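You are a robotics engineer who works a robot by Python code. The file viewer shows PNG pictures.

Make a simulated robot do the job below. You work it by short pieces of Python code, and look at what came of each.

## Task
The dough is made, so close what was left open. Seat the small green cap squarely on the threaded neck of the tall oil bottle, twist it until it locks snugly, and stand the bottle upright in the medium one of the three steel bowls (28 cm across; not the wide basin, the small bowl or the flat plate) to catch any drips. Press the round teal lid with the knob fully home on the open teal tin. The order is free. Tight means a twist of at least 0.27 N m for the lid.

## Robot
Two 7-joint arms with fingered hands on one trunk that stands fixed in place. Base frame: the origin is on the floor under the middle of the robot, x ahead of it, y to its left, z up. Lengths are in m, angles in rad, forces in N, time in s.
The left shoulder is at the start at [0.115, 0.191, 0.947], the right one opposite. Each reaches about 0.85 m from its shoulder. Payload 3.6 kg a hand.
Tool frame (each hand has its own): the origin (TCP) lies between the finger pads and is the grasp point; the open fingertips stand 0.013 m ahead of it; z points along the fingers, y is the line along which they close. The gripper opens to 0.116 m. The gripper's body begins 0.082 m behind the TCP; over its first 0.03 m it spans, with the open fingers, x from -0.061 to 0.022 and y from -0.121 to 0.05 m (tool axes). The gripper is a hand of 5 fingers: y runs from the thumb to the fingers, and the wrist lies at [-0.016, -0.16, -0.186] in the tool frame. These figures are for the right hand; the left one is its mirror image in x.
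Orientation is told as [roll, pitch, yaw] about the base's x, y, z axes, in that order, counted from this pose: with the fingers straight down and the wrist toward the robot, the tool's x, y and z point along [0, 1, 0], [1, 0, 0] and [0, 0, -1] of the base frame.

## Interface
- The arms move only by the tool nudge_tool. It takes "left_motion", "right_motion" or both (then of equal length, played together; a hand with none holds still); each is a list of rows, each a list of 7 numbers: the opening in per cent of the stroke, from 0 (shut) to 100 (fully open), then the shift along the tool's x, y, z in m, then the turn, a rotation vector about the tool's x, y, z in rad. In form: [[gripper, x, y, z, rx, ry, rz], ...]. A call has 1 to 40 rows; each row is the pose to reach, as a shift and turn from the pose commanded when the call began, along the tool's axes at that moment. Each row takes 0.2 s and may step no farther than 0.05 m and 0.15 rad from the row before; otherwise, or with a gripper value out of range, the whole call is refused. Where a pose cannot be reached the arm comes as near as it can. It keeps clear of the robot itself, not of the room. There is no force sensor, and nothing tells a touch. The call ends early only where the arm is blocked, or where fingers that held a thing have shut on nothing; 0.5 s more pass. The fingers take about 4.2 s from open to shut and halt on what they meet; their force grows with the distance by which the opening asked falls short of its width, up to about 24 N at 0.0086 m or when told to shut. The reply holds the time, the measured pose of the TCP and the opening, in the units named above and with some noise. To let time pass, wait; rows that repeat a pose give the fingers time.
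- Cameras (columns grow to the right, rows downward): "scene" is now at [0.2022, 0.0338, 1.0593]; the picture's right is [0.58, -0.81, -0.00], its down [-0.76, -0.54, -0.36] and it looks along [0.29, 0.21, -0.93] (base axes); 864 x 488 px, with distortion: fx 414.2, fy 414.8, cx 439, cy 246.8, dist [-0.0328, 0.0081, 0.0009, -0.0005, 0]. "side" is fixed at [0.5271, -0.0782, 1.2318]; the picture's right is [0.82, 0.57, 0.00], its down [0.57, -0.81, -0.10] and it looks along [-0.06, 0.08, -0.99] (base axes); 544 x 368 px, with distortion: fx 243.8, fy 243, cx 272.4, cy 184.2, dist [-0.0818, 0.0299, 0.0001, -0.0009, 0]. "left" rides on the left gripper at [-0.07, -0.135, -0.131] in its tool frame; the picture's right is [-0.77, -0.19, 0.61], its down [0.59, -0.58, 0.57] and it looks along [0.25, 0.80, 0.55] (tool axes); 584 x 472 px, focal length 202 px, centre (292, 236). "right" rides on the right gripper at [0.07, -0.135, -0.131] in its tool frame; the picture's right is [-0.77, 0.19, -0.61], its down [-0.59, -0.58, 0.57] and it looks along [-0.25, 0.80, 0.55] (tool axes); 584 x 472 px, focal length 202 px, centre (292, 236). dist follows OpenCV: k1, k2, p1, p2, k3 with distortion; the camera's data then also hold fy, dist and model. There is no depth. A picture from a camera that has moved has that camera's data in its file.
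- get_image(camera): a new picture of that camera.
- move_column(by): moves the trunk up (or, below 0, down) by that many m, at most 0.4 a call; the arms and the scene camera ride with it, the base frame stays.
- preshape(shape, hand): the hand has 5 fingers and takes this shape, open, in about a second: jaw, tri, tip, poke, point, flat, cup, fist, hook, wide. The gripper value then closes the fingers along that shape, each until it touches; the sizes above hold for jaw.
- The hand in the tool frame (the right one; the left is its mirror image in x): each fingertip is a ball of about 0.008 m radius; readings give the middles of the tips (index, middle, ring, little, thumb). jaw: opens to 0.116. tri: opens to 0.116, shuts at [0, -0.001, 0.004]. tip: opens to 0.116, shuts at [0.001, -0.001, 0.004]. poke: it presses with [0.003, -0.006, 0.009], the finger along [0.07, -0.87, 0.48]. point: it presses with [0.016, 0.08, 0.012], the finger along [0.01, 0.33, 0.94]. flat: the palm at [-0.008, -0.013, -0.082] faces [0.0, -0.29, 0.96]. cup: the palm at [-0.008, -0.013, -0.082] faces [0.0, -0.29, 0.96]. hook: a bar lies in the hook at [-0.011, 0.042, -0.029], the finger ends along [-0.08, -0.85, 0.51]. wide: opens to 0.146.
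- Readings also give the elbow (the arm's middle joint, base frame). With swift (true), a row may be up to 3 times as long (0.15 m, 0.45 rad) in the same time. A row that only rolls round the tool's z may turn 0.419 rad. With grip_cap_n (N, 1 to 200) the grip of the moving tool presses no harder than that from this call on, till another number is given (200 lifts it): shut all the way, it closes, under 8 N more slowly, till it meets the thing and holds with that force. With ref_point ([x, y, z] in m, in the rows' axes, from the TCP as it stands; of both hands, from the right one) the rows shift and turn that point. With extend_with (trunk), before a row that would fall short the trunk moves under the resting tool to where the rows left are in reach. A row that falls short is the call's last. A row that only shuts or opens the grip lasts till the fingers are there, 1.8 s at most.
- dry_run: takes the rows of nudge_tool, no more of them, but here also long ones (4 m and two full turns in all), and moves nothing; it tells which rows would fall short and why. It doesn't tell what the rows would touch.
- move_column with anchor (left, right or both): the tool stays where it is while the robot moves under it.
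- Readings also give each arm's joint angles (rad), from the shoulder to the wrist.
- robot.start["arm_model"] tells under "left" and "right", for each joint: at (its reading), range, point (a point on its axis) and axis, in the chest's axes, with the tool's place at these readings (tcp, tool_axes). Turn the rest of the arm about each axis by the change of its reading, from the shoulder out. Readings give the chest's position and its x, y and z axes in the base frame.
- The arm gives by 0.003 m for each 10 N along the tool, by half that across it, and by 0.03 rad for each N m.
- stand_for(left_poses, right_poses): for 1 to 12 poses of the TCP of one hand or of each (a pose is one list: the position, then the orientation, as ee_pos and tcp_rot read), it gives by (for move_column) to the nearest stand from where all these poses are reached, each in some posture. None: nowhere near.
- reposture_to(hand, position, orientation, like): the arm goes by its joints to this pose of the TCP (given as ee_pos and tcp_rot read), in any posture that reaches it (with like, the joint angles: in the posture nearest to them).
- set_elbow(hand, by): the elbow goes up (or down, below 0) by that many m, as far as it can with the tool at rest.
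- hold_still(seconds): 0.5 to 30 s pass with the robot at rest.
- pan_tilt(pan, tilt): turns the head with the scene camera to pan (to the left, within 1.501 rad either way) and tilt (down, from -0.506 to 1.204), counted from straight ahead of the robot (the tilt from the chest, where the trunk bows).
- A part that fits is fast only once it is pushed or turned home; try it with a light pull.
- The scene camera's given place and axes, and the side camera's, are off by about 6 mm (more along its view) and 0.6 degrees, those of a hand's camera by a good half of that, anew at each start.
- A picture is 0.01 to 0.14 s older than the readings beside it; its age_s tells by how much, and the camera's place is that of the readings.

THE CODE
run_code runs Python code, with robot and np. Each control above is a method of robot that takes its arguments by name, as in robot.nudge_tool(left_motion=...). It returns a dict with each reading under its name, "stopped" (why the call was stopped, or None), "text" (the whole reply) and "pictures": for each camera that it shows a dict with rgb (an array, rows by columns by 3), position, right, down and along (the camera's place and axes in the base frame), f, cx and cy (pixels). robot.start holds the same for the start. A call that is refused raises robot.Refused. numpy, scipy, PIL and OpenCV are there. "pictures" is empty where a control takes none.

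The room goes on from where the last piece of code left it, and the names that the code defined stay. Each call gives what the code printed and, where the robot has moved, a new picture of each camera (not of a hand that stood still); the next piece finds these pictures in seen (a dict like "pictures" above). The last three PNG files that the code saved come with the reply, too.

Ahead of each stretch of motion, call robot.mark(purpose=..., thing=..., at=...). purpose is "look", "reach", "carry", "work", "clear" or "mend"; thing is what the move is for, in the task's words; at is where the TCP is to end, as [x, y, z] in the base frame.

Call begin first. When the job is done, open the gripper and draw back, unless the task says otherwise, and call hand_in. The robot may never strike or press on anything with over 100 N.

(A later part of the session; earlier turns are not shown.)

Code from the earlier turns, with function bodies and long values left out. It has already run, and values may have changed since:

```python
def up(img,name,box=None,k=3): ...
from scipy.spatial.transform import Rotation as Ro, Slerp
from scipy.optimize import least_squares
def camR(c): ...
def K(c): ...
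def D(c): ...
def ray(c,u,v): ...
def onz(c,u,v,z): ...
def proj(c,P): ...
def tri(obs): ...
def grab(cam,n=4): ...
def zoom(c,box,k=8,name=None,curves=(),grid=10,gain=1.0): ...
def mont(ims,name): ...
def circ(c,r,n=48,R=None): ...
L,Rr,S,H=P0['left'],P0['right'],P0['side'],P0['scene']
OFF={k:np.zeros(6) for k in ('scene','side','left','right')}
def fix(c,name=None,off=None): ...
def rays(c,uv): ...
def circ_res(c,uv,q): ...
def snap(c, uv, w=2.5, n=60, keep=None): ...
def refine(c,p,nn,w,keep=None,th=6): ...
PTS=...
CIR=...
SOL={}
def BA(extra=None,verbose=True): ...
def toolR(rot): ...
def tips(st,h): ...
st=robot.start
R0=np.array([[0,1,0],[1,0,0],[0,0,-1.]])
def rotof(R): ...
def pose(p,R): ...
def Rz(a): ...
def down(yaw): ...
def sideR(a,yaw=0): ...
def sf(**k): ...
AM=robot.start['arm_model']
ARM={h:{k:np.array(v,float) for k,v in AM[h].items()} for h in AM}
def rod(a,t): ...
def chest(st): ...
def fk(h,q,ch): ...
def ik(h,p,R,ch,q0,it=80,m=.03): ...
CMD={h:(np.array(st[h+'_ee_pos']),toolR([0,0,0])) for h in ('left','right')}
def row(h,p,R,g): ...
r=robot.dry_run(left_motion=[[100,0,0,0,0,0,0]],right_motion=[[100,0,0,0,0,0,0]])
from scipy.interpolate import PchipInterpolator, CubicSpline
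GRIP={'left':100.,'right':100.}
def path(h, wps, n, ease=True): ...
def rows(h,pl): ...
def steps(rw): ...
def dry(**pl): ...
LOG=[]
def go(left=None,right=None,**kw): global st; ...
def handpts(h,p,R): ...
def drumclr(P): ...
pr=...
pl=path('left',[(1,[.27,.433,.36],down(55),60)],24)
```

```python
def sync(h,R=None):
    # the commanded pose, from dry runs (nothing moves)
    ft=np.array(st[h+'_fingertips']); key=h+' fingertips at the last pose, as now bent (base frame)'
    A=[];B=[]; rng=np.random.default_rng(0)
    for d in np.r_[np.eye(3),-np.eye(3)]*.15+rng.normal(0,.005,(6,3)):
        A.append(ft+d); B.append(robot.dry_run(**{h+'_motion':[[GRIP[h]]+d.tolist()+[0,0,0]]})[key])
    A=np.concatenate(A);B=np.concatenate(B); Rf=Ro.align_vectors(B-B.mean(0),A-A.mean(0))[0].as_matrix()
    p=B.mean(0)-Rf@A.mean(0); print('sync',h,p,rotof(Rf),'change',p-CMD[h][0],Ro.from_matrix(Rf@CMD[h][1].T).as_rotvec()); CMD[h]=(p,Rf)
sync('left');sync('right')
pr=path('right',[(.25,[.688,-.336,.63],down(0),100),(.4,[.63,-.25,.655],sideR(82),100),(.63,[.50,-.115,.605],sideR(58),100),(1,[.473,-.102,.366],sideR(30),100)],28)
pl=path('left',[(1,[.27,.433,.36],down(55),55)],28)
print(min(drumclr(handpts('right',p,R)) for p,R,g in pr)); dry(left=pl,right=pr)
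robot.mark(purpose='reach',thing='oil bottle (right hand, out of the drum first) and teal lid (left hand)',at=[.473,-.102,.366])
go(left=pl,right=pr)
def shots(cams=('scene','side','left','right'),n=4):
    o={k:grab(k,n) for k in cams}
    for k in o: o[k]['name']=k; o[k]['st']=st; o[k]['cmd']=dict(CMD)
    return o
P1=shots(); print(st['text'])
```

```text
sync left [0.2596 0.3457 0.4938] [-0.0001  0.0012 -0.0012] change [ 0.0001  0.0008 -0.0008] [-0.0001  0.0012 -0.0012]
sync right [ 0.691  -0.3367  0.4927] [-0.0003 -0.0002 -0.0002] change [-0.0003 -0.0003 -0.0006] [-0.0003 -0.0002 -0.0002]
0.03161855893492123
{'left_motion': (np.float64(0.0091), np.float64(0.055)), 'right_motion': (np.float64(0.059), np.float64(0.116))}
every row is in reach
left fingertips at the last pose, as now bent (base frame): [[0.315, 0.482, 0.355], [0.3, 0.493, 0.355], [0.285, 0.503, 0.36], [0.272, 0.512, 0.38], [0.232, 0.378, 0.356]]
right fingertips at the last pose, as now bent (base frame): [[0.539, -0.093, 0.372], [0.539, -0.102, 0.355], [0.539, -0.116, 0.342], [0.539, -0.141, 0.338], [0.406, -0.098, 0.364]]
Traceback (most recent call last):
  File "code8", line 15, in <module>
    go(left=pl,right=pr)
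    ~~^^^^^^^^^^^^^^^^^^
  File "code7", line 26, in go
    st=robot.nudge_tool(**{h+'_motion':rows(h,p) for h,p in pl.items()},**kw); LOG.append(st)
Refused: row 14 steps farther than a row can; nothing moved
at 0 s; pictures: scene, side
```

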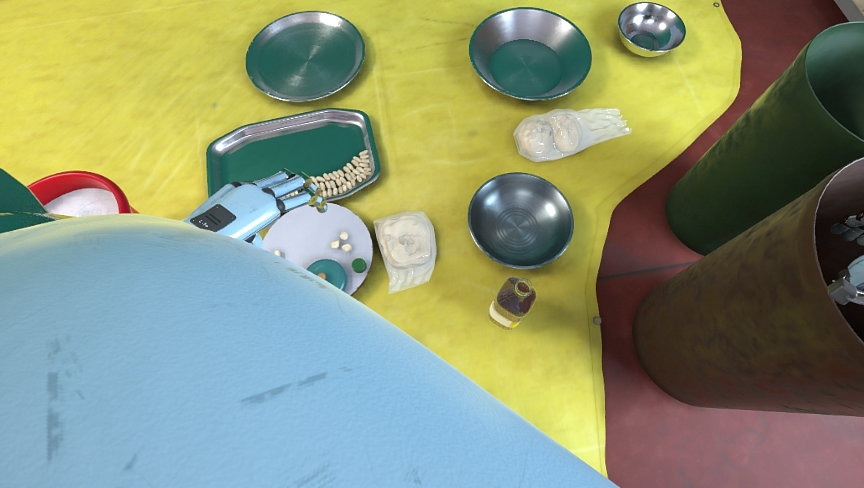

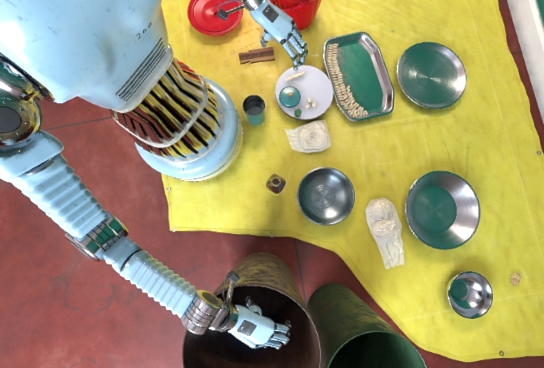

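```python
def shots(cams=('scene','side','left','right'),n=4):
    o={k:grab(k,n) for k in cams}
    for k in o: o[k]['name']=k; o[k]['st']=st; o[k]['cmd']=dict(CMD)
    return o
pr=path('right',[(.22,[.688,-.336,.63],down(0),100),(.38,[.63,-.25,.655],sideR(82),100),(.64,[.50,-.115,.605],sideR(58),100),(1,[.473,-.102,.366],sideR(30),100)],24,ease=False)
pl=path('left',[(1,[.27,.433,.36],down(55),55)],24)
print(min(drumclr(handpts('right',p,R)) for p,R,g in pr),steps(rows('right',pr)))
robot.mark(purpose='reach',thing='oil bottle (right hand, out of the drum first) and teal lid (left hand)',at=[.473,-.102,.366])
go(left=pl,right=pr)
P1=shots(); print(st['text'])
```

```text
0.03305550090359599 (np.float64(0.0386), np.float64(0.074))
t 6.6 stopped None
left pos [0.2699, 0.4326, 0.3593] rot [-0.001, 0.0, 0.962] gap 0.0648 err [-0.0001 -0.0004 -0.0007] [-0.0006 -0.0008  0.0021] q [-0.396, 0.215, 0.105, 1.813, -0.653, -0.677, 1.443]
right pos [0.4751, -0.1014, 0.3672] rot [1.048, -0.001, 0.003] gap 0.1159 err [0.0021 0.0006 0.0012] [ 0.0008 -0.001   0.003 ] q [0.154, 0.211, 0.0, 1.185, 2.007, -0.677, -0.941]
time: 6.6
left_ee_pos: [0.2699, 0.4326, 0.3593]
left_tcp_rot: [-0.001, 0.0, 0.962]
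left_finger_gap: 0.0648
left_shape: jaw
left_fingertips: [[-0.0084, 0.0403, 0.0048], [0.0098, 0.0398, 0.0054], [0.0267, 0.0401, -0.0013], [0.0438, 0.0444, -0.0162], [-0.0002, -0.0405, 0.0048]]
left_joint angles: [-0.396, 0.215, 0.105, 1.813, -0.653, -0.677, 1.443]
left_elbow: [-0.0721, 0.2575, 0.6998]
right_ee_pos: [0.4751, -0.1014, 0.3672]
right_tcp_rot: [1.048, -0.001, 0.003]
right_finger_gap: 0.1159
right_shape: jaw
right_fingertips: [[0.0087, 0.0656, 0.004], [-0.0096, 0.0657, 0.0048], [-0.0276, 0.0664, 0.0002], [-0.0435, 0.0663, -0.0206], [0.0, -0.0673, 0.0042]]
right_joint angles: [0.154, 0.211, 0.0, 1.185, 2.007, -0.677, -0.941]
right_elbow: [0.0934, -0.2559, 0.6306]
left joints allow a turn about the tool's z of: [5.76, -3.665]
right joints allow a turn about the tool's z of: [0.175, -0.349]
trunk travel left (down, up): [-0.136, 0.627]
chest position: [0.1073, 0.0004, 0.9452]
chest axes: [[0.9331, 0.0, -0.3596], [0.0, 1.0, -0.0001], [0.3596, 0.0001, 0.9331]]
head pan, tilt: [0.621, 1.201]
at 7 s; pictures: scene, right, left, side
```

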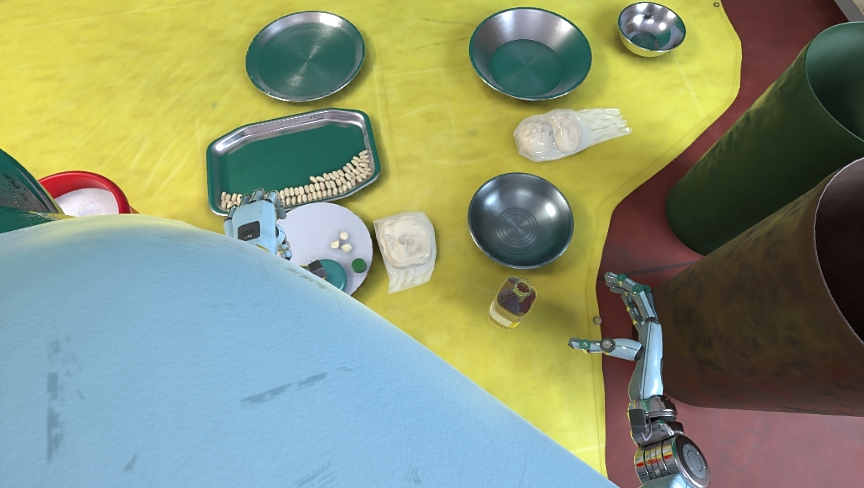

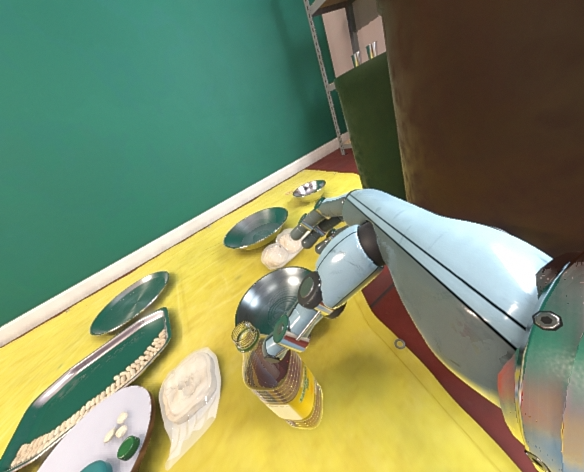

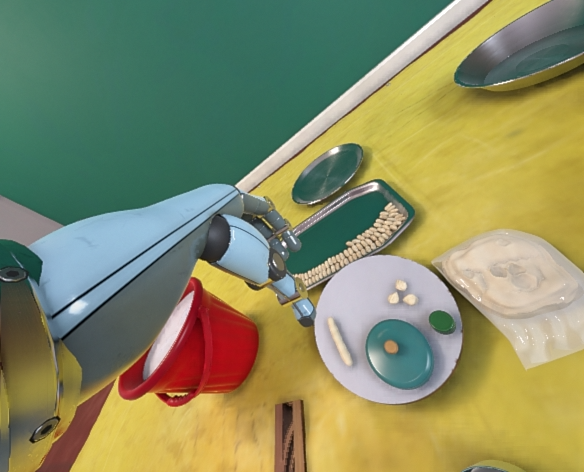

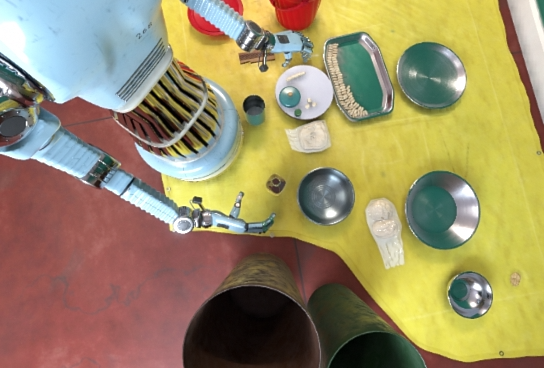

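```python
robot.mark(purpose='reach',thing='teal lid and oil bottle',at=[.27,.433,.224])
st=robot.move_column(by=-0.136); print(st['text'])
sync('left');sync('right')
P2=shots()
print({a:b for a,b in P2['scene'].items() if a in('position','along','right','down')})
```

```text
time: 8.8
left_ee_pos: [0.2694, 0.433, 0.2258]
left_tcp_rot: [-0.003, 0.001, 0.963]
left_finger_gap: 0.0648
left_shape: jaw
left_fingertips: [[-0.0084, 0.0403, 0.0048], [0.0098, 0.0398, 0.0054], [0.0267, 0.0401, -0.0013], [0.0438, 0.0444, -0.0162], [-0.0002, -0.0405, 0.0048]]
left_joint angles: [-0.335, 0.208, 0.126, 1.841, -0.771, -0.604, 1.627]
left_elbow: [-0.0507, 0.2579, 0.5961]
right_ee_pos: [0.4741, -0.1016, 0.2309]
right_tcp_rot: [1.046, 0.0, -0.003]
right_finger_gap: 0.1159
right_shape: jaw
right_fingertips: [[0.0087, 0.0656, 0.004], [-0.0096, 0.0657, 0.0048], [-0.0276, 0.0664, 0.0002], [-0.0435, 0.0663, -0.0206], [0.0, -0.0673, 0.0042]]
right_joint angles: [0.195, 0.206, 0.045, 1.33, 2.044, -0.679, -0.998]
right_elbow: [0.0979, -0.2524, 0.5015]
trunk travel left (down, up): [0.0, 0.762]
chest position: [0.1663, -0.0003, 0.8101]
chest axes: [[0.8297, -0.0001, -0.5582], [0.0, 1.0, -0.0001], [0.5582, 0.0001, 0.8297]]
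head pan, tilt: [0.621, 1.201]
sync left [0.2698 0.4327 0.2241] [-0.0004 -0.0019  0.96  ] change [-0.0002 -0.0003 -0.1359] [ 0.0013 -0.0014  0.    ]
sync right [ 0.473  -0.1016  0.2302] [ 1.0475 -0.0002 -0.0001] change [-0.      0.0004 -0.1358] [ 0.0003 -0.0002 -0.0001]
{'position': array([0.2818, 0.0339, 0.911 ]), 'right': array([ 0.5816, -0.8135, -0.0001]), 'down': array([-0.7583, -0.5421, -0.3621]), 'along': array([ 0.2945,  0.2107, -0.9322])}
at 9 s; pictures: scene, right, left, side
```

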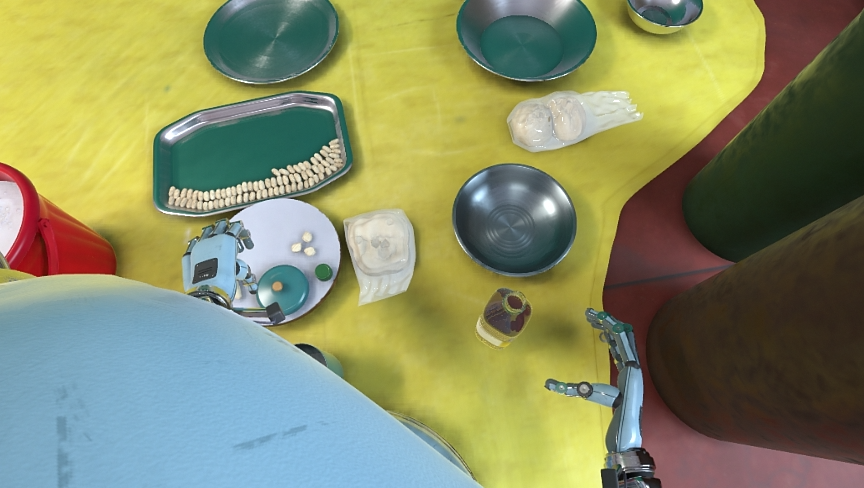

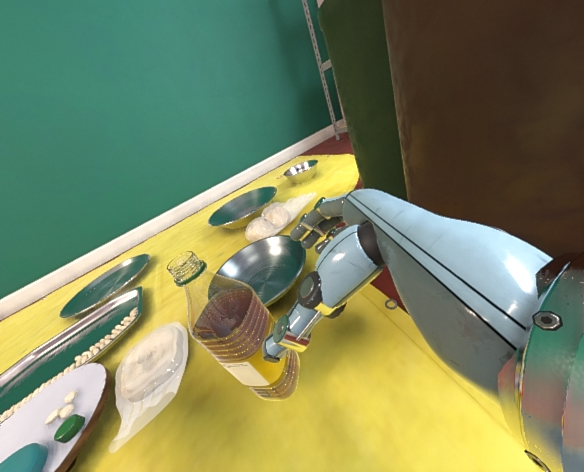

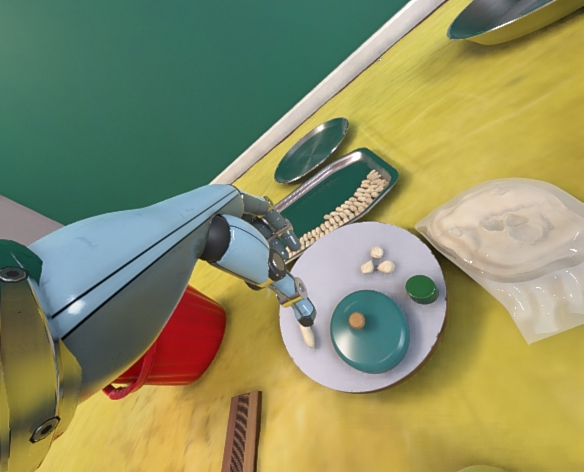

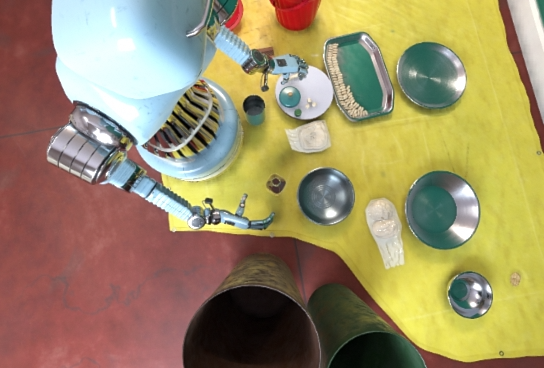

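```python
def recam(c,w=.6):
    # hand camera's place from a blend of the commanded and the measured pose
    h=c['name']
    if h not in('left','right') or c.get('re'): return c
    s_=c['st']; pm=np.array(s_[h+'_ee_pos']); Rm=toolR(s_[h+'_tcp_rot']); pc,Rc=c['cmd'][h]
    t=Rm.T@(c['position']-pm); M=camR(c)@Rm
    print(h,t,M[2],pm-pc)
    return c
for P in (P1,P2):
    for h in('left','right'): recam(P[h])
for h in ('left','right'):
    P,R,pts,ax=fk(h,st[h+'_joint angles'],chest(st)); print(P,rotof(R))
def mk(): return [(np.array([SOL[k] for k in ('cap','knob','d1','d2','d3','neck','eye','bowlc')]),'red'),(circ(SOL['board'][:3],SOL['board'][3]),'red'),(circ(SOL['tin'][:3],SOL['tin'][3]),'red')]
mont([zoom(fix(P1['left']),(355,270,470,400),7,curves=mk()),zoom(fix(P2['left']),(320,240,450,380),7,curves=mk())],'a.png')
mont([zoom(fix(P1['right']),(215,310,335,440),7,curves=mk()),zoom(fix(P2['right']),(155,240,310,410),6,curves=mk())],'b.png')
mont([zoom(fix(P2['scene']),(245,220,355,380),6,curves=mk()),zoom(fix(P2['right']),(0,380,100,472),6,curves=mk()),zoom(fix(P1['right']),(80,400,150,472),7,curves=mk())],'c.png')
```

```text
left [-0.069  -0.1346 -0.1297] [0.2464 0.795  0.5542] [-0.0001 -0.0004 -0.0007]
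right [ 0.0706 -0.1344 -0.1307] [-0.2471  0.7943  0.555 ] [0.0021 0.0006 0.0012]
left [-0.0704 -0.134  -0.1293] [0.2472 0.795  0.554 ] [-0.0004  0.0003  0.0017]
right [ 0.0704 -0.1363 -0.1301] [-0.2477  0.7957  0.5528] [0.0011 0.     0.0007]
[0.2683 0.4329 0.2232] [-0.0022  0.0004  0.9639]
[ 0.4709 -0.1013  0.2294] [ 1.0471 -0.     -0.0034]
at 9 s; pictures: a.png, b.png, c.png
```

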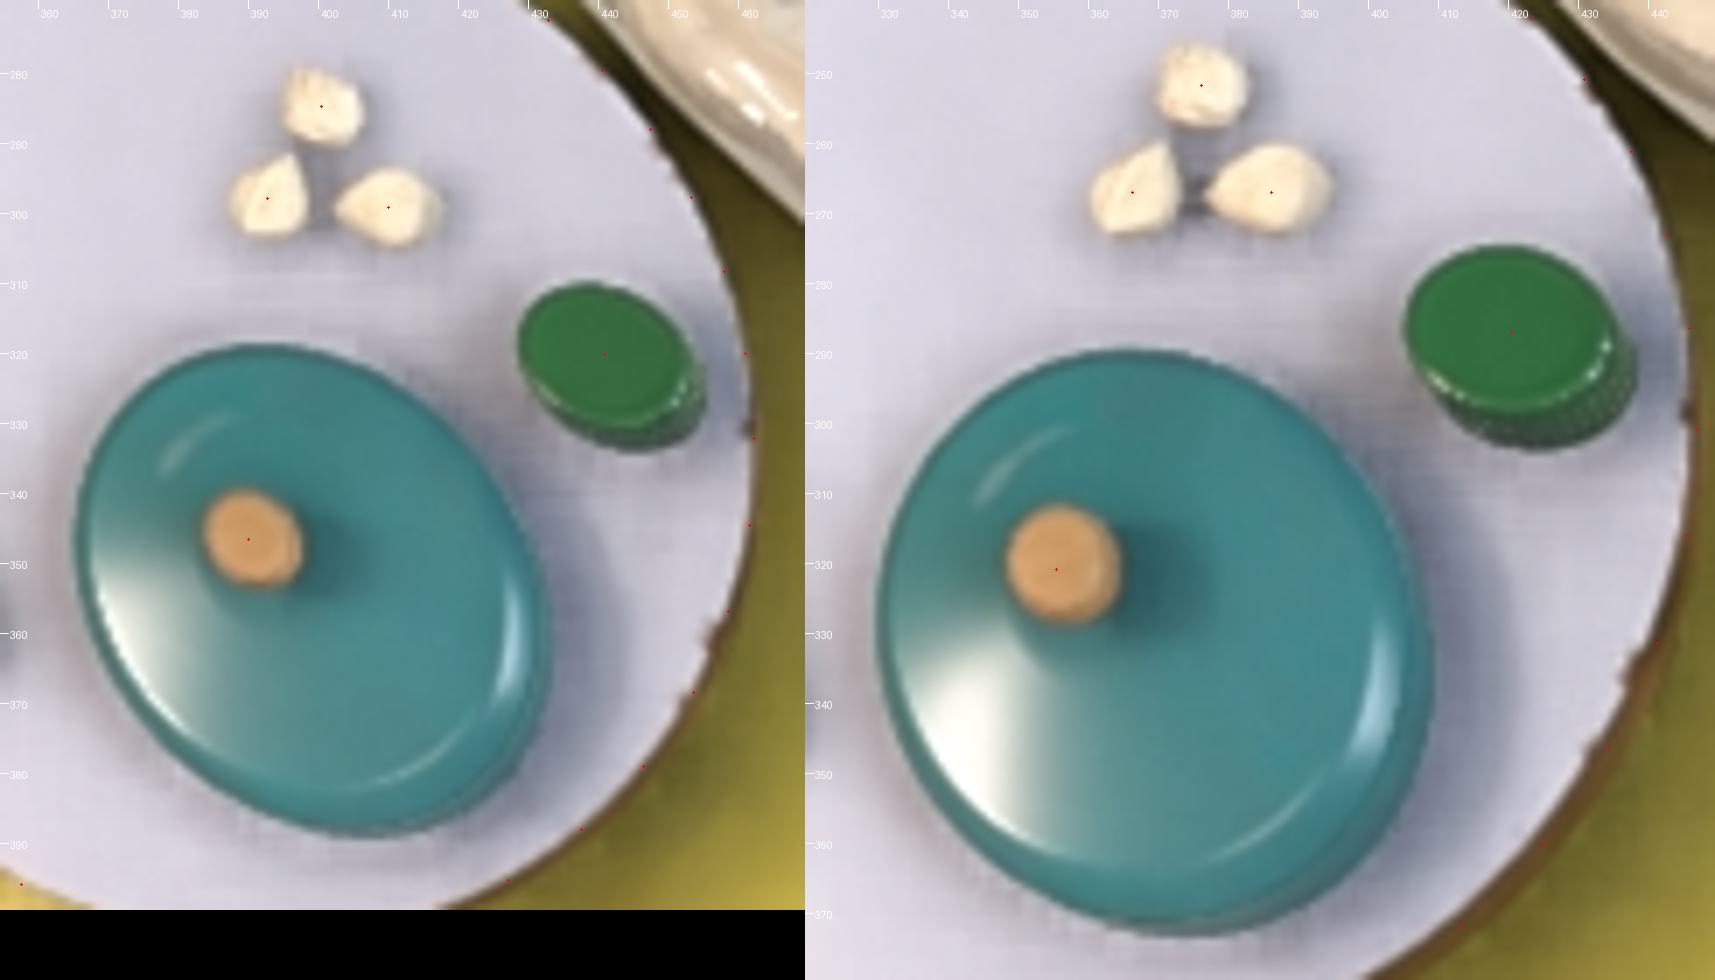

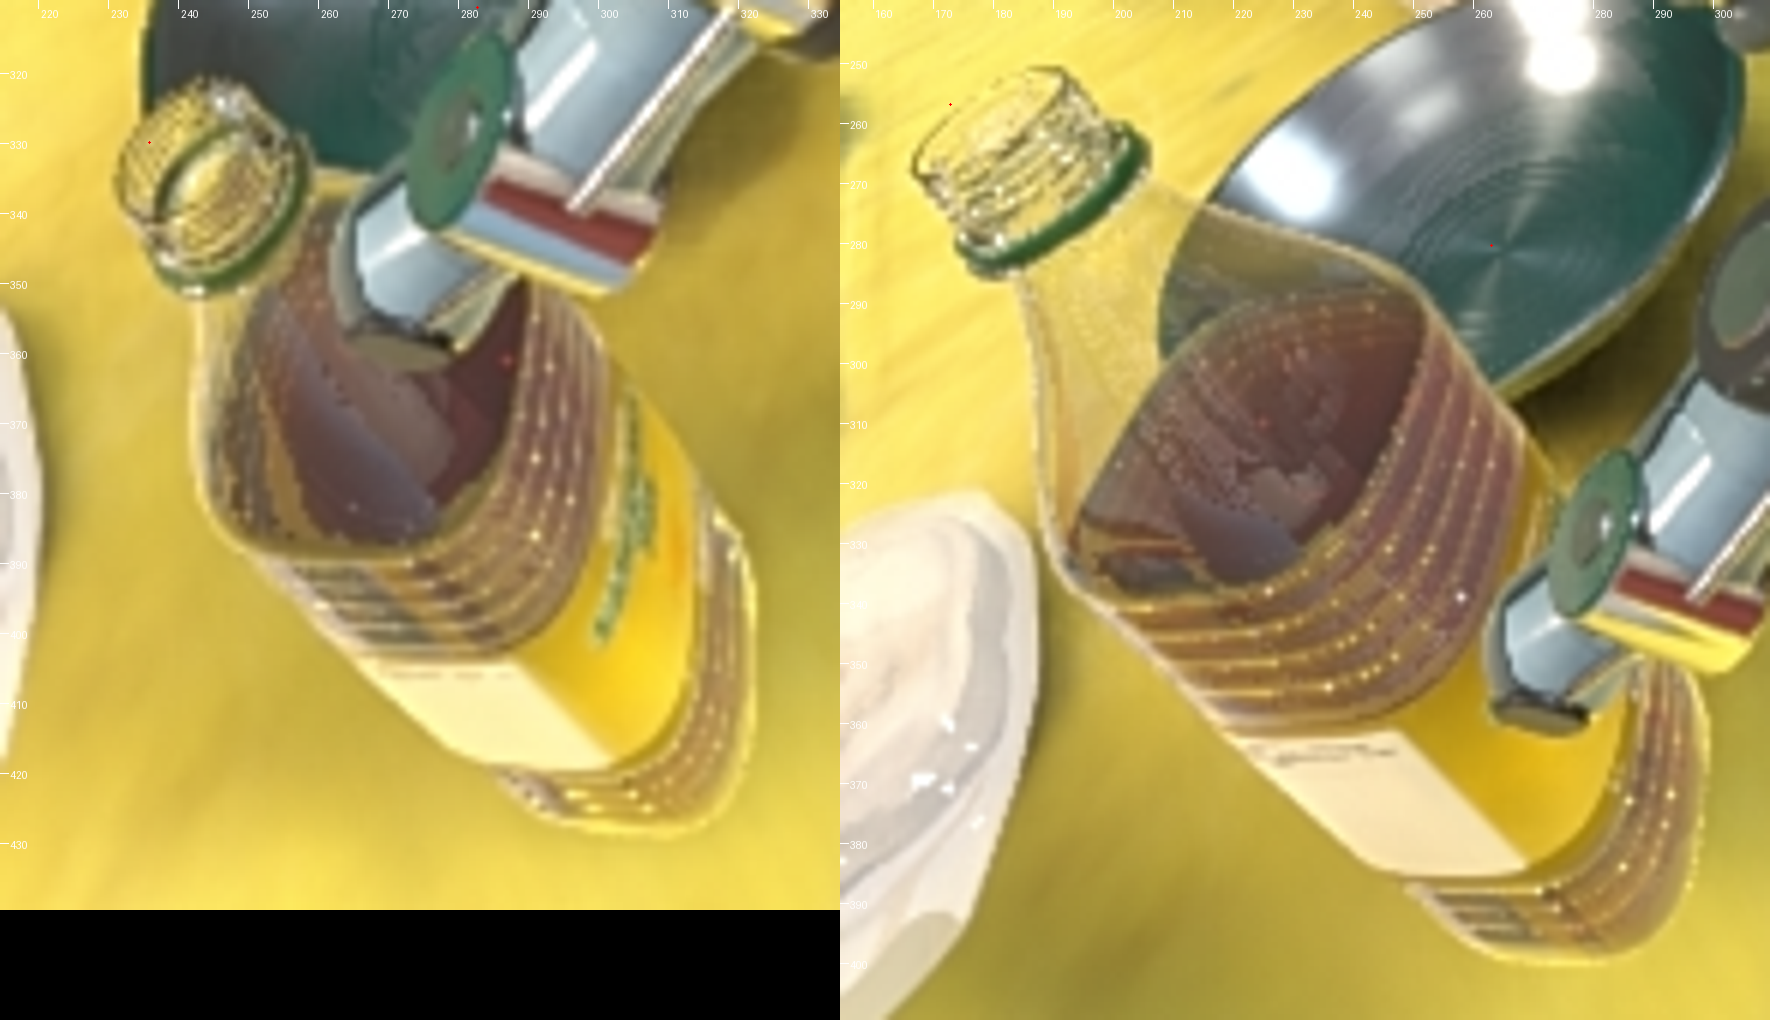

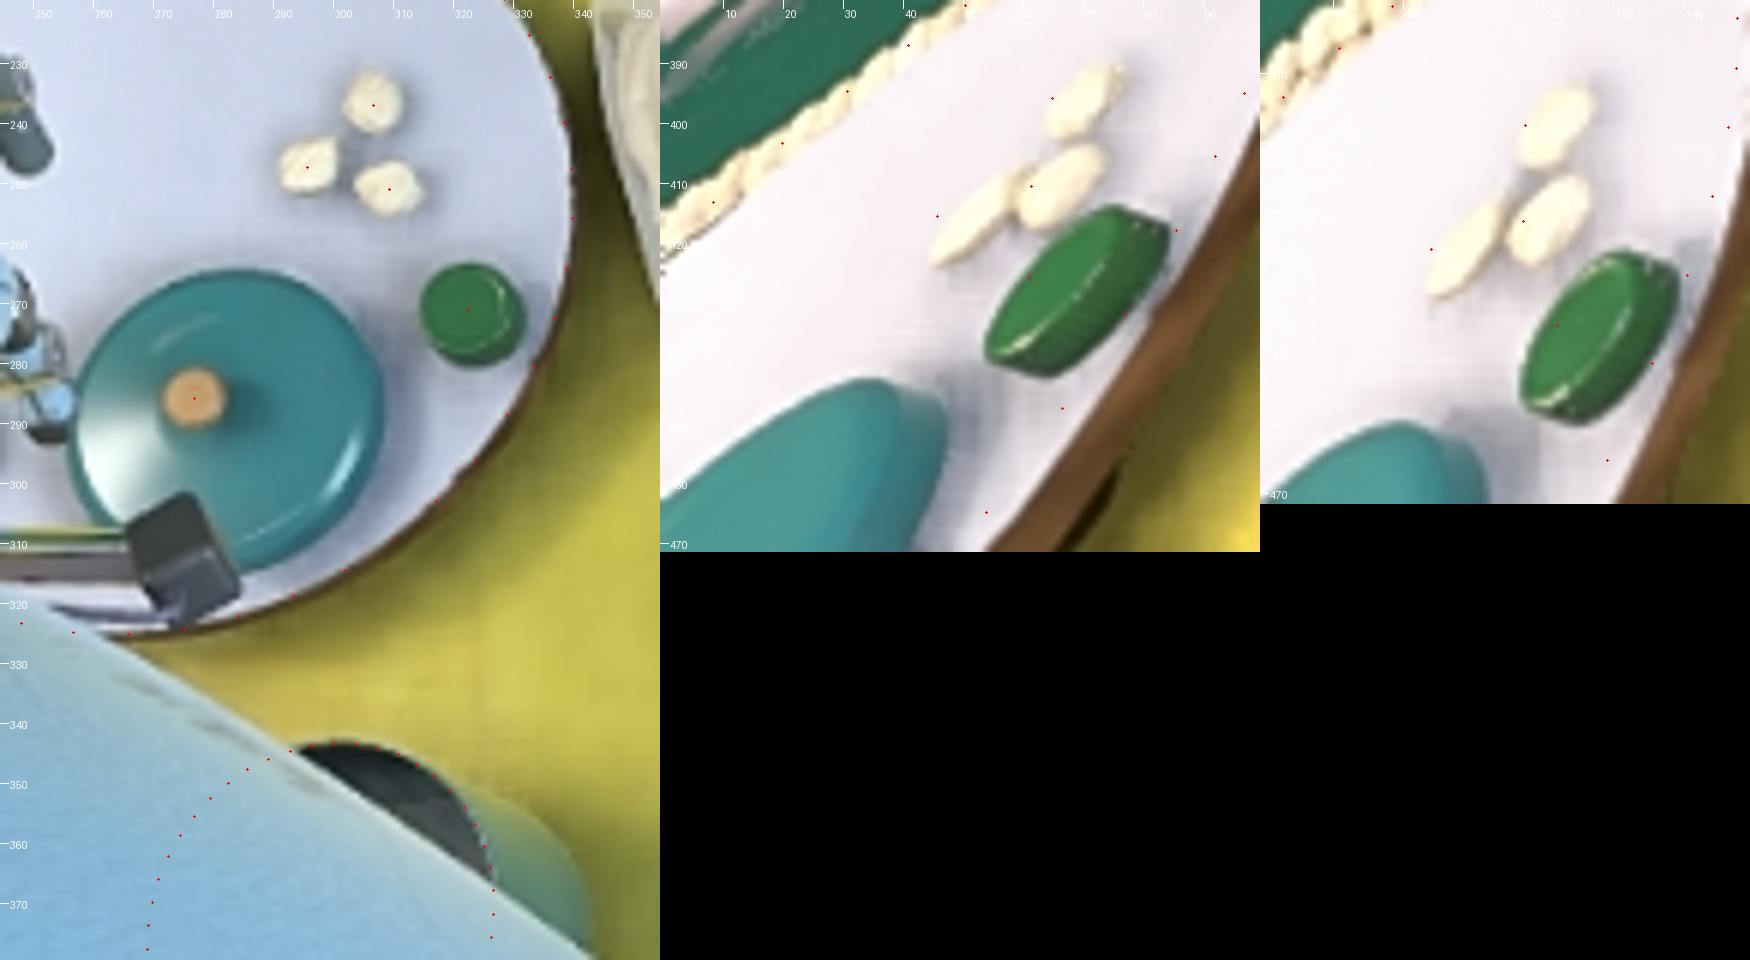

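```python
from scipy.spatial import ConvexHull
L1,L2,R1,R2,H2,S2=P1['left'],P2['left'],P1['right'],P2['right'],P2['scene'],P2['side']
PTS['d1']+=[(L1,400.6,284.7),(L2,376.4,251.7),(H2,306.4,236.3),(R1,121.6,417.6),(R2,70,396.2)]
PTS['d2']+=[(L1,410.2,299),(L2,386,266.4),(H2,309.2,250.7),(R1,120.8,431),(R2,66,410.5)]
PTS['d3']+=[(L1,393,298),(L2,367,267.2),(H2,295.8,247),(R1,109.2,435),(R2,51.5,415.5)]
PTS['cap']+=[(L1,440.6,320.3),(L2,420.4,286.5),(H2,322.2,270.6),(R1,127,447),(R2,66,427)]
PTS['knob']+=[(L1,390.5,346.5),(L2,356.5,320.2),(H2,276.7,285.8)]
PTS['neck']+=[(R1,240,330.7),(R2,179,259.8)]
PTS['bowlc']+=[(R2,264.5,282.2)]
BA(verbose=False)
def hull(c,P):
    p=proj(c,P); return p[ConvexHull(p).vertices]
def hull_res(c,uv,P):
    e=ConvexHull(proj(c,P)).equations; return (uv@e[:,:2].T+e[:,2]).max(1)
def outline(c,P,w=2,n=48,keep=None,th=6):
    h=hull(c,P); h=np.r_[h,h[:1]]; s=np.r_[0,np.cumsum(np.linalg.norm(np.diff(h,axis=0),axis=1))]
    t=np.linspace(0,s[-1],n,endpoint=False); p=np.c_[np.interp(t,s,h[:,0]),np.interp(t,s,h[:,1])]
    d=np.roll(p,-1,0)-np.roll(p,1,0); nn=np.c_[d[:,1],-d[:,0]]; nn/=np.linalg.norm(nn,axis=1)[:,None]
    return refine(c,p,nn,w,keep,th)
def cyl(x,y,z0,z1,r,n=48): return np.r_[circ([x,y,z0],r,n),circ([x,y,z1],r,n)]
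PAR={'capb':np.array([.352,.387,.016,.0175]),'lid':np.array([.27,.433,.013,.053,.04,.046,.0105])}
MOD={'capb':lambda s:cyl(*s['capb'][:2],s['board'][2],s['board'][2]+s['capb'][2],s['capb'][3]),
 'lid':lambda s:cyl(*s['lid'][:2],s['board'][2],s['board'][2]+s['lid'][2],s['lid'][3]),
 'knobh':lambda s:cyl(*s['lid'][:2],s['board'][2]+s['lid'][4],s['board'][2]+s['lid'][5],s['lid'][6])}
SOL.update(PAR); SIL={}; EXTRA={}
def BA(verbose=True,only=None):
    cams=list(OFF); names=list(PTS)+list(CIR)+list(PAR)
    init={k:SOL[k] if k in SOL else (tri([(fix(c),u,v) for c,u,v in PTS[k]])[0] if k in PTS else np.array(CIR[k][0] if k in CIR else PAR[k],float)) for k in names}
    x0=np.concatenate([OFF[k] for k in cams]+[init[k] for k in names])
    def un(x):
        o={k:x[6*i:6*i+6] for i,k in enumerate(cams)}; j=6*len(cams); s={}
        for k in names: s[k]=x[j:j+len(init[k])]; j+=len(init[k])
        return o,s
    memo={}; fc={}
    def res(x,det=False):
        o,s=un(x); r=[]; dd={}
        def F(c):
            key=(id(c),o[c['name']].tobytes())
            if key not in fc: fc[key]=fix(c,off=o[c['name']])
            return fc[key]
        def M(k,j,c,v,f):
            key=(k,j,o[c['name']].tobytes(),v.tobytes())
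            if key not in memo: memo[key]=f()
            return memo[key]
        for k in cams: r.append(o[k]/(np.array([.004,.004,.007,.007,.007,.007])*(1 if k in('scene','side') else .6)))
        for k in PTS:
            e=np.concatenate([M(k,j,c,s[k],lambda:proj(F(c),s[k])[0]-[u,v]) for j,(c,u,v) in enumerate(PTS[k])]); dd[k]=e.round(1); r.append(e/.5)
        for k in CIR:
            es=[M(k,j,c,s[k],lambda:circ_res(F(c),uv,s[k])) for j,(c,uv) in enumerate(CIR[k][1])]; dd[k]=[round(float(np.sqrt((e**2).mean())),2) for e in es]
            r+= [e/(.5 if k!='drum' else 2)*min(1,np.sqrt(10/len(e))) for e in es]
        for k in SIL:
            P=MOD[k](s); es=[M(k,j,c,P,lambda:hull_res(F(c),uv,P)) for j,(c,uv) in enumerate(SIL[k])]; dd[k]=[round(float(np.sqrt((e**2).mean())),2) for e in es]
            r+= [e/.3*min(1,np.sqrt(10/len(e))) for e in es]
        r.append([(s['eye'][2]-.003)/.002,(s['eye2'][2]-.003)/.002])
        for k,f in EXTRA.items(): e=np.ravel(f(F,s)); dd[k]=e.round(1); r.append(e)
        return dd if det else np.concatenate(r)
    so=least_squares(res,x0,loss='soft_l1',x_scale=.01,max_nfev=20)
    o,s=un(so.x); OFF.update(o); SOL.update(s); dd=res(so.x,True)
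    sd=un(np.sqrt(np.diag(np.linalg.pinv(so.jac.T@so.jac))))
    if verbose:
        for k in cams: print(k,o[k],'+-',sd[0][k])
        for k in s:
            if only is None or k in only: print(k,s[k],'+-',sd[1][k],dd.get(k))
        for k in dd:
            if k not in s: print(k,dd[k])
SOL['capb'][:2]=SOL['cap'][:2]; SOL['lid'][:2]=SOL['knob'][:2]
for it in range(2):
    SIL['capb']=[(c,outline(fix(c),MOD['capb'](SOL),1.8,32)) for c in (L,L1,L2,R1,R2,H,H2,S)]
    SIL['knobh']=[(c,outline(fix(c),MOD['knobh'](SOL),1.8,24)) for c in (L,L1,L2,H2)]
    SIL['lid']=[(c,outline(fix(c),MOD['lid'](SOL),1.8,48 if c['name']!='right' else 90,keep=(lambda u,v:v<275 or u>288) if c is H2 else None)) for c in (L,L1,L2,H2,S,R1,R2)]
    CIR['board']=(0,CIR['board'][1][:3]+[(c,outline(fix(c),circ(SOL['board'][:3],SOL['board'][3],96),2,60,keep=kp)) for c,kp in ((L1,lambda u,v:u>325 or v>335),(L2,lambda u,v:u>315 or v>320),(H2,lambda u,v:u>288),(R1,None),(R2,None))])
    CIR['bowl']=(0,CIR['bowl'][1][:3]+[(c,outline(fix(c),circ(SOL['bowl'][:3],SOL['bowl'][3],96),2,60,keep=kp)) for c,kp in ((H2,None),(R1,lambda u,v:u<300 and v<315),(R2,lambda u,v:u<288 and v<272))])
    CIR['tin']=(0,CIR['tin'][1][:2]+[(H2,outline(fix(H2),circ(SOL['tin'][:3],SOL['tin'][3],96),2,60,keep=lambda u,v:u>297 and v<362))])
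    BA(verbose=it==1)
```

```text
scene [ 0.0041  0.0068 -0.0004  0.007  -0.0018 -0.0009] +- [0.0021 0.0018 0.0015 0.0015 0.0018 0.0015]
side [0.0006 0.0006 0.0058 0.0037 0.002  0.0034] +- [0.0029 0.0031 0.0025 0.0024 0.0024 0.0016]
left [ 0.0041  0.0066  0.0032 -0.0043  0.0051  0.0025] +- [0.001  0.0011 0.0009 0.0014 0.0014 0.0012]
right [-0.0018  0.0003 -0.0008  0.0025  0.0021 -0.0007] +- [0.0016 0.0012 0.0013 0.0013 0.0021 0.0013]
cap [0.3521 0.3867 0.056 ] +- [0.0006 0.0007 0.0018] [ 0.6  0.3  0.3  0.2 -0.3  0.1  0.2  0.  -0.3  0.2  0.2  0.5 -1.2 -0.6  0.2 -0.6]
knob [0.2709 0.4323 0.0803] +- [0.0007 0.0014 0.0035] [ 0.2 -0.   0.   0.5  0.   0.3 -0.1 -0.1 -0.4 -0.1  0.4  0. ]
d1 [0.3937 0.473  0.0469] +- [0.0007 0.001  0.0018] [ 0.4  0.4  0.2  0.   0.1 -0.6 -0.1  0.1 -0.1 -0.   0.4  0.3 -0.2 -0.3  0.   0. ]
d2 [0.3719 0.4462 0.0459] +- [0.0006 0.0008 0.0017] [-0.   0.1  0.3  0.1  0.  -0.  -0.1 -0.1  0.1 -0.   0.2 -0.  -0.2 -0.   0.   0.2]
d3 [0.361  0.4755 0.0476] +- [0.0006 0.001  0.0019] [ 0.2  0.3 -0.   0.5  0.1 -0.3  0.1 -0.1 -0.2 -0.3  0.3  0.  -0.7  0.1  0.3  0.3]
neck [0.4734 0.0177 0.2742] +- [0.001  0.0011 0.0015] [-0.   0.6  0.3 -0.5  0.5  0.1  0.1  0.5 -0.1 -0.5]
eye [ 0.5988 -0.1875  0.0042] +- [0.0008 0.0012 0.0021] [ 0.3  0.5  0.2  0.   0.1 -0.2  0.  -0. ]
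bowlc [0.6981 0.118  0.007 ] +- [0.0022 0.0017 0.0036] [ 0.4  0.9 -0.5  0.1 -0.2 -0.3  0.1 -1. ]
basinc [1.2099 0.3935 0.0058] +- [0.0075 0.0038 0.0088] [ 0.1 -0.1  0.1  0.1]
eye2 [ 1.8741 -0.0131  0.0028] +- [0.0049 0.0029 0.002 ] [-0.  -0.2  0.1 -0.1]
tin [0.1746 0.2634 0.136  0.0521] +- [0.0004 0.0005 0.0023 0.0002] [0.29, 0.24, 0.27]
board [0.3128 0.5038 0.0405 0.1491] +- [0.0005 0.0005 0.0015 0.0004] [0.37, 0.15, 0.23, 0.28, 0.52, 0.28, 0.68, 0.38]
bowl [0.7    0.1178 0.0623 0.14  ] +- [0.0013 0.001  0.0018 0.0004] [0.45, 0.65, 0.51, 0.66, 0.85, 0.73]
drum [ 0.6985 -0.4184  0.5774  0.178 ] +- [0.0054 0.0061 0.0057 0.0034] [0.68, 0.59]
basin [1.2087 0.3936 0.0709 0.1929] +- [0.0032 0.0025 0.0034 0.0008] [0.63, 0.49, 0.69]
capb [0.352  0.3869 0.0167 0.0175] +- [0.0005 0.0004 0.0004 0.0001] [0.39, 0.27, 0.35, 0.33, 0.24, 0.24, 0.31, 0.17]
lid [0.2711 0.4323 0.0169 0.0542 0.0368 0.0417 0.0098] +- [0.0004 0.0004 0.0005 0.0002 0.0009 0.0007 0.0002] [0.24, 0.3, 0.36, 0.2, 0.56, 0.25, 0.25]
knobh [0.38, 0.42, 0.53, 0.47]
at 9 s; pictures: none, as the robot has not moved
```

```python
def balls(c,P,r=.008):
    out=[]
    for p in P:
        d=p-c['position']; d/=np.linalg.norm(d); a=np.cross(d,[0.3,0.1,1]); a/=np.linalg.norm(a); out.append(circ(p,r,24,np.c_[a,np.cross(d,a),d]))
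    return np.concatenate(out)
def ctips(c,h): return np.array(c['st'][h+'_fingertips'])@c['cmd'][h][1].T+c['cmd'][h][0]
mont([zoom(fix(L2),(230,190,330,340),6,curves=[(balls(fix(L2),ctips(L2,'left')),'red')]),zoom(L2,(230,190,330,340),6,curves=[(balls(L2,ctips(L2,'left')),'red')]),zoom(fix(R2),(250,190,350,370),5,curves=[(balls(fix(R2),ctips(R2,'right')),'red')])],'a.png')
mont([zoom(fix(H2),(535,295,645,405),7,curves=[(balls(fix(H2),ctips(H2,'right')),'red')]),zoom(fix(H2),(190,210,280,305),8,curves=[(balls(fix(H2),ctips(H2,'left')),'red')])],'b.png')
for c in (L1,L2,R1,R2):
    p,R=c['cmd'][c['name']]; print(R.T@(c['position']-p),(camR(c)@R).ravel())
```

```text
[-0.0693 -0.1349 -0.1291] [-0.7714 -0.1846  0.6089  0.5862 -0.5785  0.5672  0.2475  0.7945  0.5545]
[-0.07   -0.1334 -0.1315] [-0.7719 -0.1855  0.6081  0.5853 -0.5808  0.5658  0.2482  0.7926  0.5569]
[ 0.0715 -0.1322 -0.1311] [-0.7688  0.1911 -0.6103 -0.5908 -0.5775  0.5634 -0.2448  0.7937  0.5569]
[ 0.0714 -0.1353 -0.13  ] [-0.7684  0.1829 -0.6133 -0.5892 -0.5762  0.5664 -0.2498  0.7966  0.5505]
at 9 s; pictures: a.png, b.png
```

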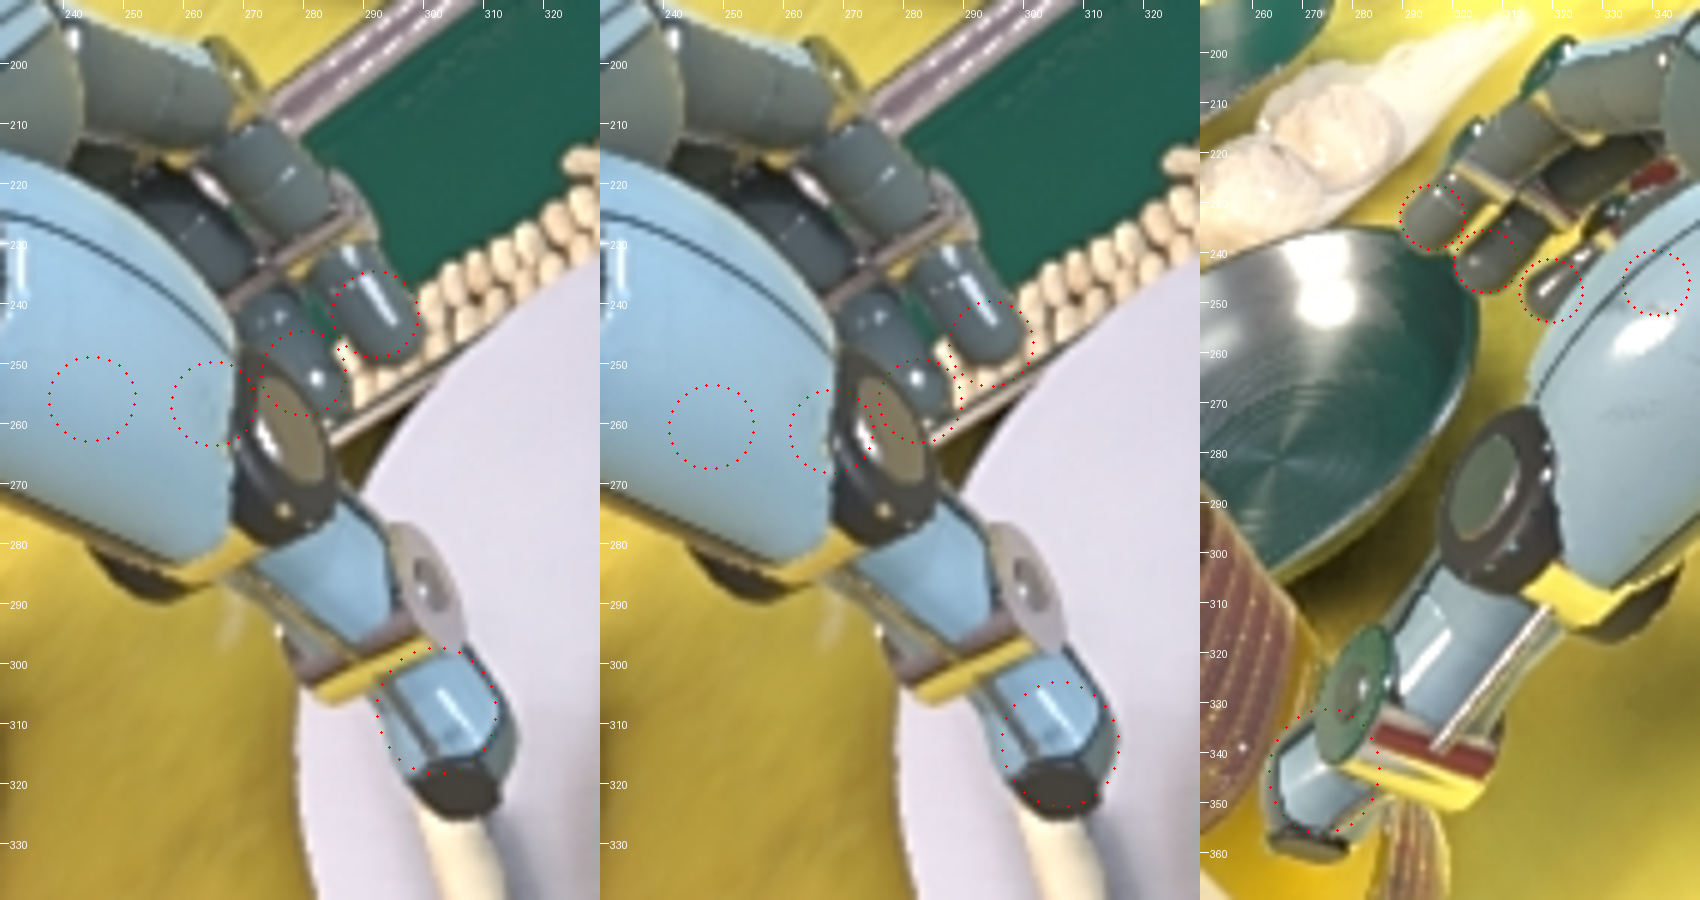

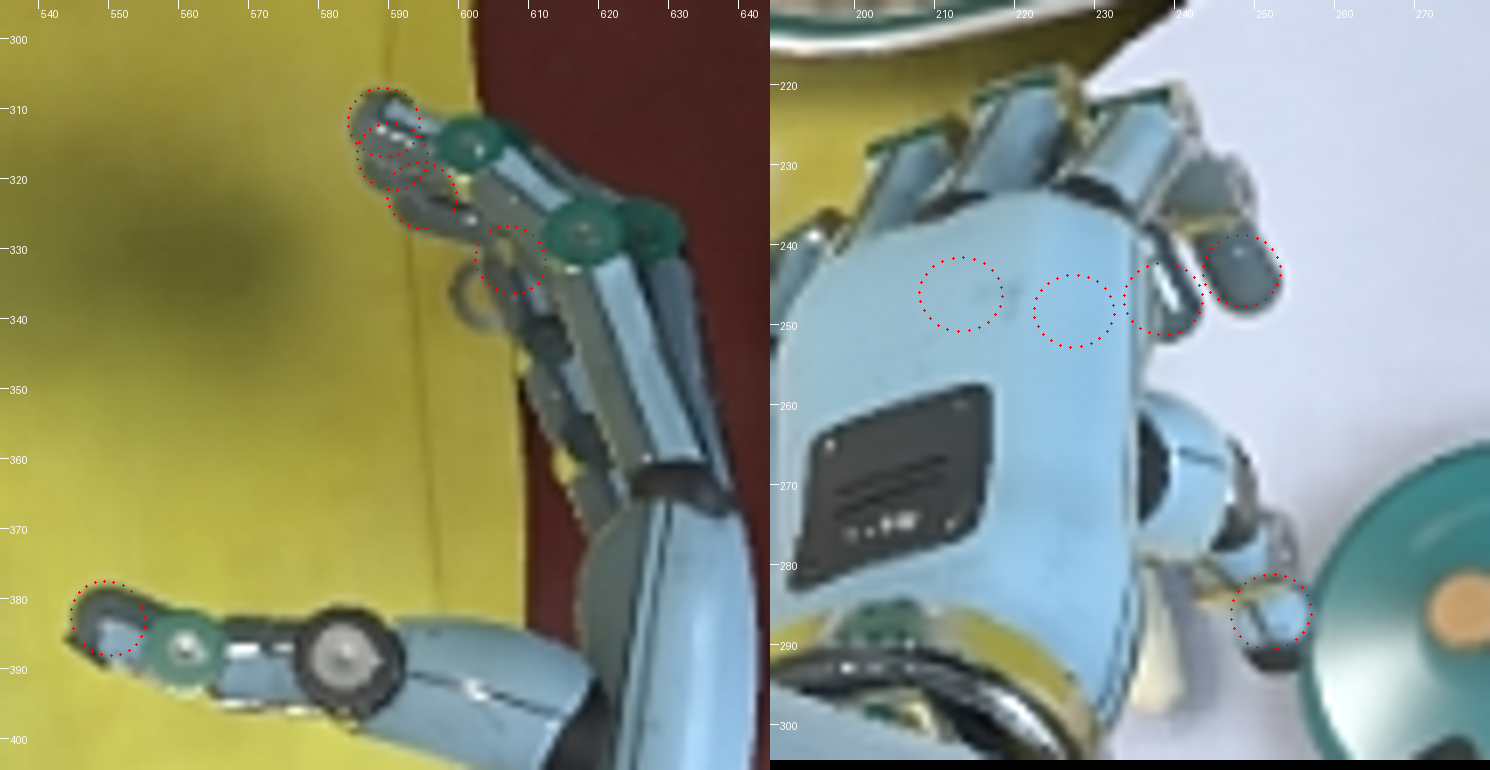

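```python
MT={'left':np.array([-.0701,-.1348,-.1305])}; MT['right']=MT['left']*[-1,1,1]
def orth(M): u,_,vt=np.linalg.svd(M); return u@vt
Ms=[camR(c)@toolR(c.get('st',robot.start)[c['name']+'_tcp_rot']) for c in (L,L1,L2,Rr,R1,R2)]
mir=np.diag([-1,1,1.])
MR={'left':orth(np.mean(Ms[:3]+[mir@m@mir for m in Ms[3:]],0))}; MR['right']=mir@MR['left']@mir
def toolcam(h): return dict(name=h,position=MT[h],right=MR[h][0],down=MR[h][1],along=MR[h][2],f=201.8,cx=292.,cy=236.)
TC={h:toolcam(h) for h in MT}
def campose(c):
    h=c['name']; R=camR(c).T@MR[h]; return c['position']-R@MT[h],R
def best(P,h):
    c=P[h]; s_=c['st']; p1,Ra=c.get('raw',None) or campose(c)
    return (p1+np.array(s_[h+'_ee_pos']))/2,orth(Ra+toolR(s_[h+'_tcp_rot']))
def blend(c,w=.4):
    h=c['name']
    if 'raw' not in c: c['raw']=campose(c)
    p,R=best({h:c},h); pc,Rc=c['cmd'][h]; p=(1-w)*p+w*pc; R=orth((1-w)*R+w*Rc)
    c['tool']=(p,R); c['position']=p+R@MT[h]; c['right'],c['down'],c['along']=MR[h]@R.T
for c in (L,Rr): c['st']=robot.start; c['cmd']={'left':(np.array([.2596,.3457,.4938]),R0),'right':(np.array([.691,-.3367,.4927]),R0)}
for c in (L,L1,L2,Rr,R1,R2): blend(c)
ftL0=np.array(robot.start['left_fingertips']); ftL2=np.array(st['left_fingertips']); ftR=np.array(st['right_fingertips'])
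def wt(c,ft): return ft@c['tool'][1].T+c['tool'][0]
EXTRA['tips']=lambda F,s:np.r_[proj(F(TC['left']),np.r_[ftL0[:2],ftL2[:2]])-[(289.7,231.3),(278,240),(293.3,243.7),(281.3,253.5)],
   proj(F(TC['right']),ftR[:3])-[(295.5,234.3),(307,242.7),(319.5,248.3)],
   proj(F(H2),np.r_[wt(L2,ftL2[:2]),wt(R2,ftR[[0,4]])])-[(248.7,243.6),(238.8,247.3),(589.5,311.7),(550,383)]]/.7
BA(only=('neck','tin','board','bowl','capb','lid','bowlc'))
ch=chest(st)
def reach(h,p,R):
    w=np.array(p)+R@np.array([.016 if h=='left' else -.016,-.16,-.186]); sh=ch[0]+ch[1]@np.array([.02,.19 if h=='left' else -.19,0]); return round(float(np.linalg.norm(w-sh)),3)
q=st['left_joint angles']
for yaw in (-20,0,20,30,40,50,60,70,80):
    print(yaw,[(reach('left',p,down(yaw)),round(ik('left',np.array(p),down(yaw),ch,q)[1],4)) for p in ([.271,.432,.075],[.352,.387,.053],[.175,.263,.14])])
```

```text
scene [ 0.004   0.0059 -0.002   0.0065 -0.0016 -0.0026] +- [0.0014 0.0013 0.0009 0.0013 0.0014 0.0011]
side [0.001  0.0013 0.0022 0.003  0.0021 0.0021] +- [0.0029 0.003  0.0023 0.0024 0.0024 0.0015]
left [ 0.0023  0.0034  0.0028 -0.0024  0.0042  0.0001] +- [0.0005 0.0005 0.0006 0.001  0.0012 0.0009]
right [-0.0016 -0.0018  0.0008  0.0057  0.003  -0.0037] +- [0.0008 0.0006 0.0012 0.0012 0.0019 0.0009]
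neck [0.4748 0.0175 0.2747] +- [0.0008 0.0008 0.0009] [ 0.2  0.5  0.4 -0.2  1.1 -0.1  0.4 -0.1 -0.4  0.1]
bowlc [0.6985 0.1185 0.0084] +- [0.0021 0.0015 0.0034] [ 0.4  0.7 -0.6 -0.  -0.3 -0.3  0.2 -1.1]
tin [0.1752 0.2642 0.139  0.052 ] +- [0.0003 0.0004 0.0018 0.0002] [0.28, 0.23, 0.27]
board [0.3135 0.5047 0.0429 0.1493] +- [0.0003 0.0005 0.0007 0.0003] [0.31, 0.15, 0.25, 0.27, 0.49, 0.28, 0.7, 0.36]
bowl [0.7012 0.1184 0.0621 0.1402] +- [0.0011 0.0007 0.0013 0.0004] [0.43, 0.62, 0.51, 0.66, 0.87, 0.71]
capb [0.3526 0.3875 0.0166 0.0176] +- [0.0003 0.0004 0.0004 0.0001] [0.38, 0.24, 0.35, 0.36, 0.26, 0.23, 0.31, 0.16]
lid [0.2717 0.4333 0.017  0.0542 0.037  0.0418 0.0098] +- [0.0003 0.0003 0.0005 0.0002 0.0009 0.0007 0.0002] [0.23, 0.29, 0.36, 0.19, 0.56, 0.28, 0.31]
knobh [0.37, 0.44, 0.53, 0.45]
tips [ 0.1 -1.   0.   0.2 -0.5  0.4 -0.3  0.4  0.7 -1.1 -0.3 -0.4  0.6  0.   0.   0.8  0.2  0.6 -0.   0.6  0.1 -0.2]
-20 [(0.624, np.float64(0.0171)), (0.621, np.float64(0.0133)), (0.517, np.float64(0.0001))]
0 [(0.601, np.float64(0.0001)), (0.599, np.float64(0.0001)), (0.51, np.float64(0.0))]
20 [(0.579, np.float64(0.0001)), (0.582, np.float64(0.0001)), (0.502, np.float64(0.0001))]
30 [(0.569, np.float64(0.0001)), (0.576, np.float64(0.0001)), (0.498, np.float64(0.0))]
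40 [(0.561, np.float64(0.0001)), (0.571, np.float64(0.0001)), (0.494, np.float64(0.0))]
50 [(0.554, np.float64(0.0001)), (0.569, np.float64(0.0)), (0.49, np.float64(0.0))]
60 [(0.549, np.float64(0.0001)), (0.569, np.float64(0.0002)), (0.487, np.float64(0.0))]
70 [(0.547, np.float64(0.0)), (0.571, np.float64(0.0002)), (0.485, np.float64(0.0001))]
80 [(0.547, np.float64(0.0002)), (0.575, np.float64(0.0)), (0.483, np.float64(0.0))]
at 9 s; pictures: none, as the robot has not moved
```

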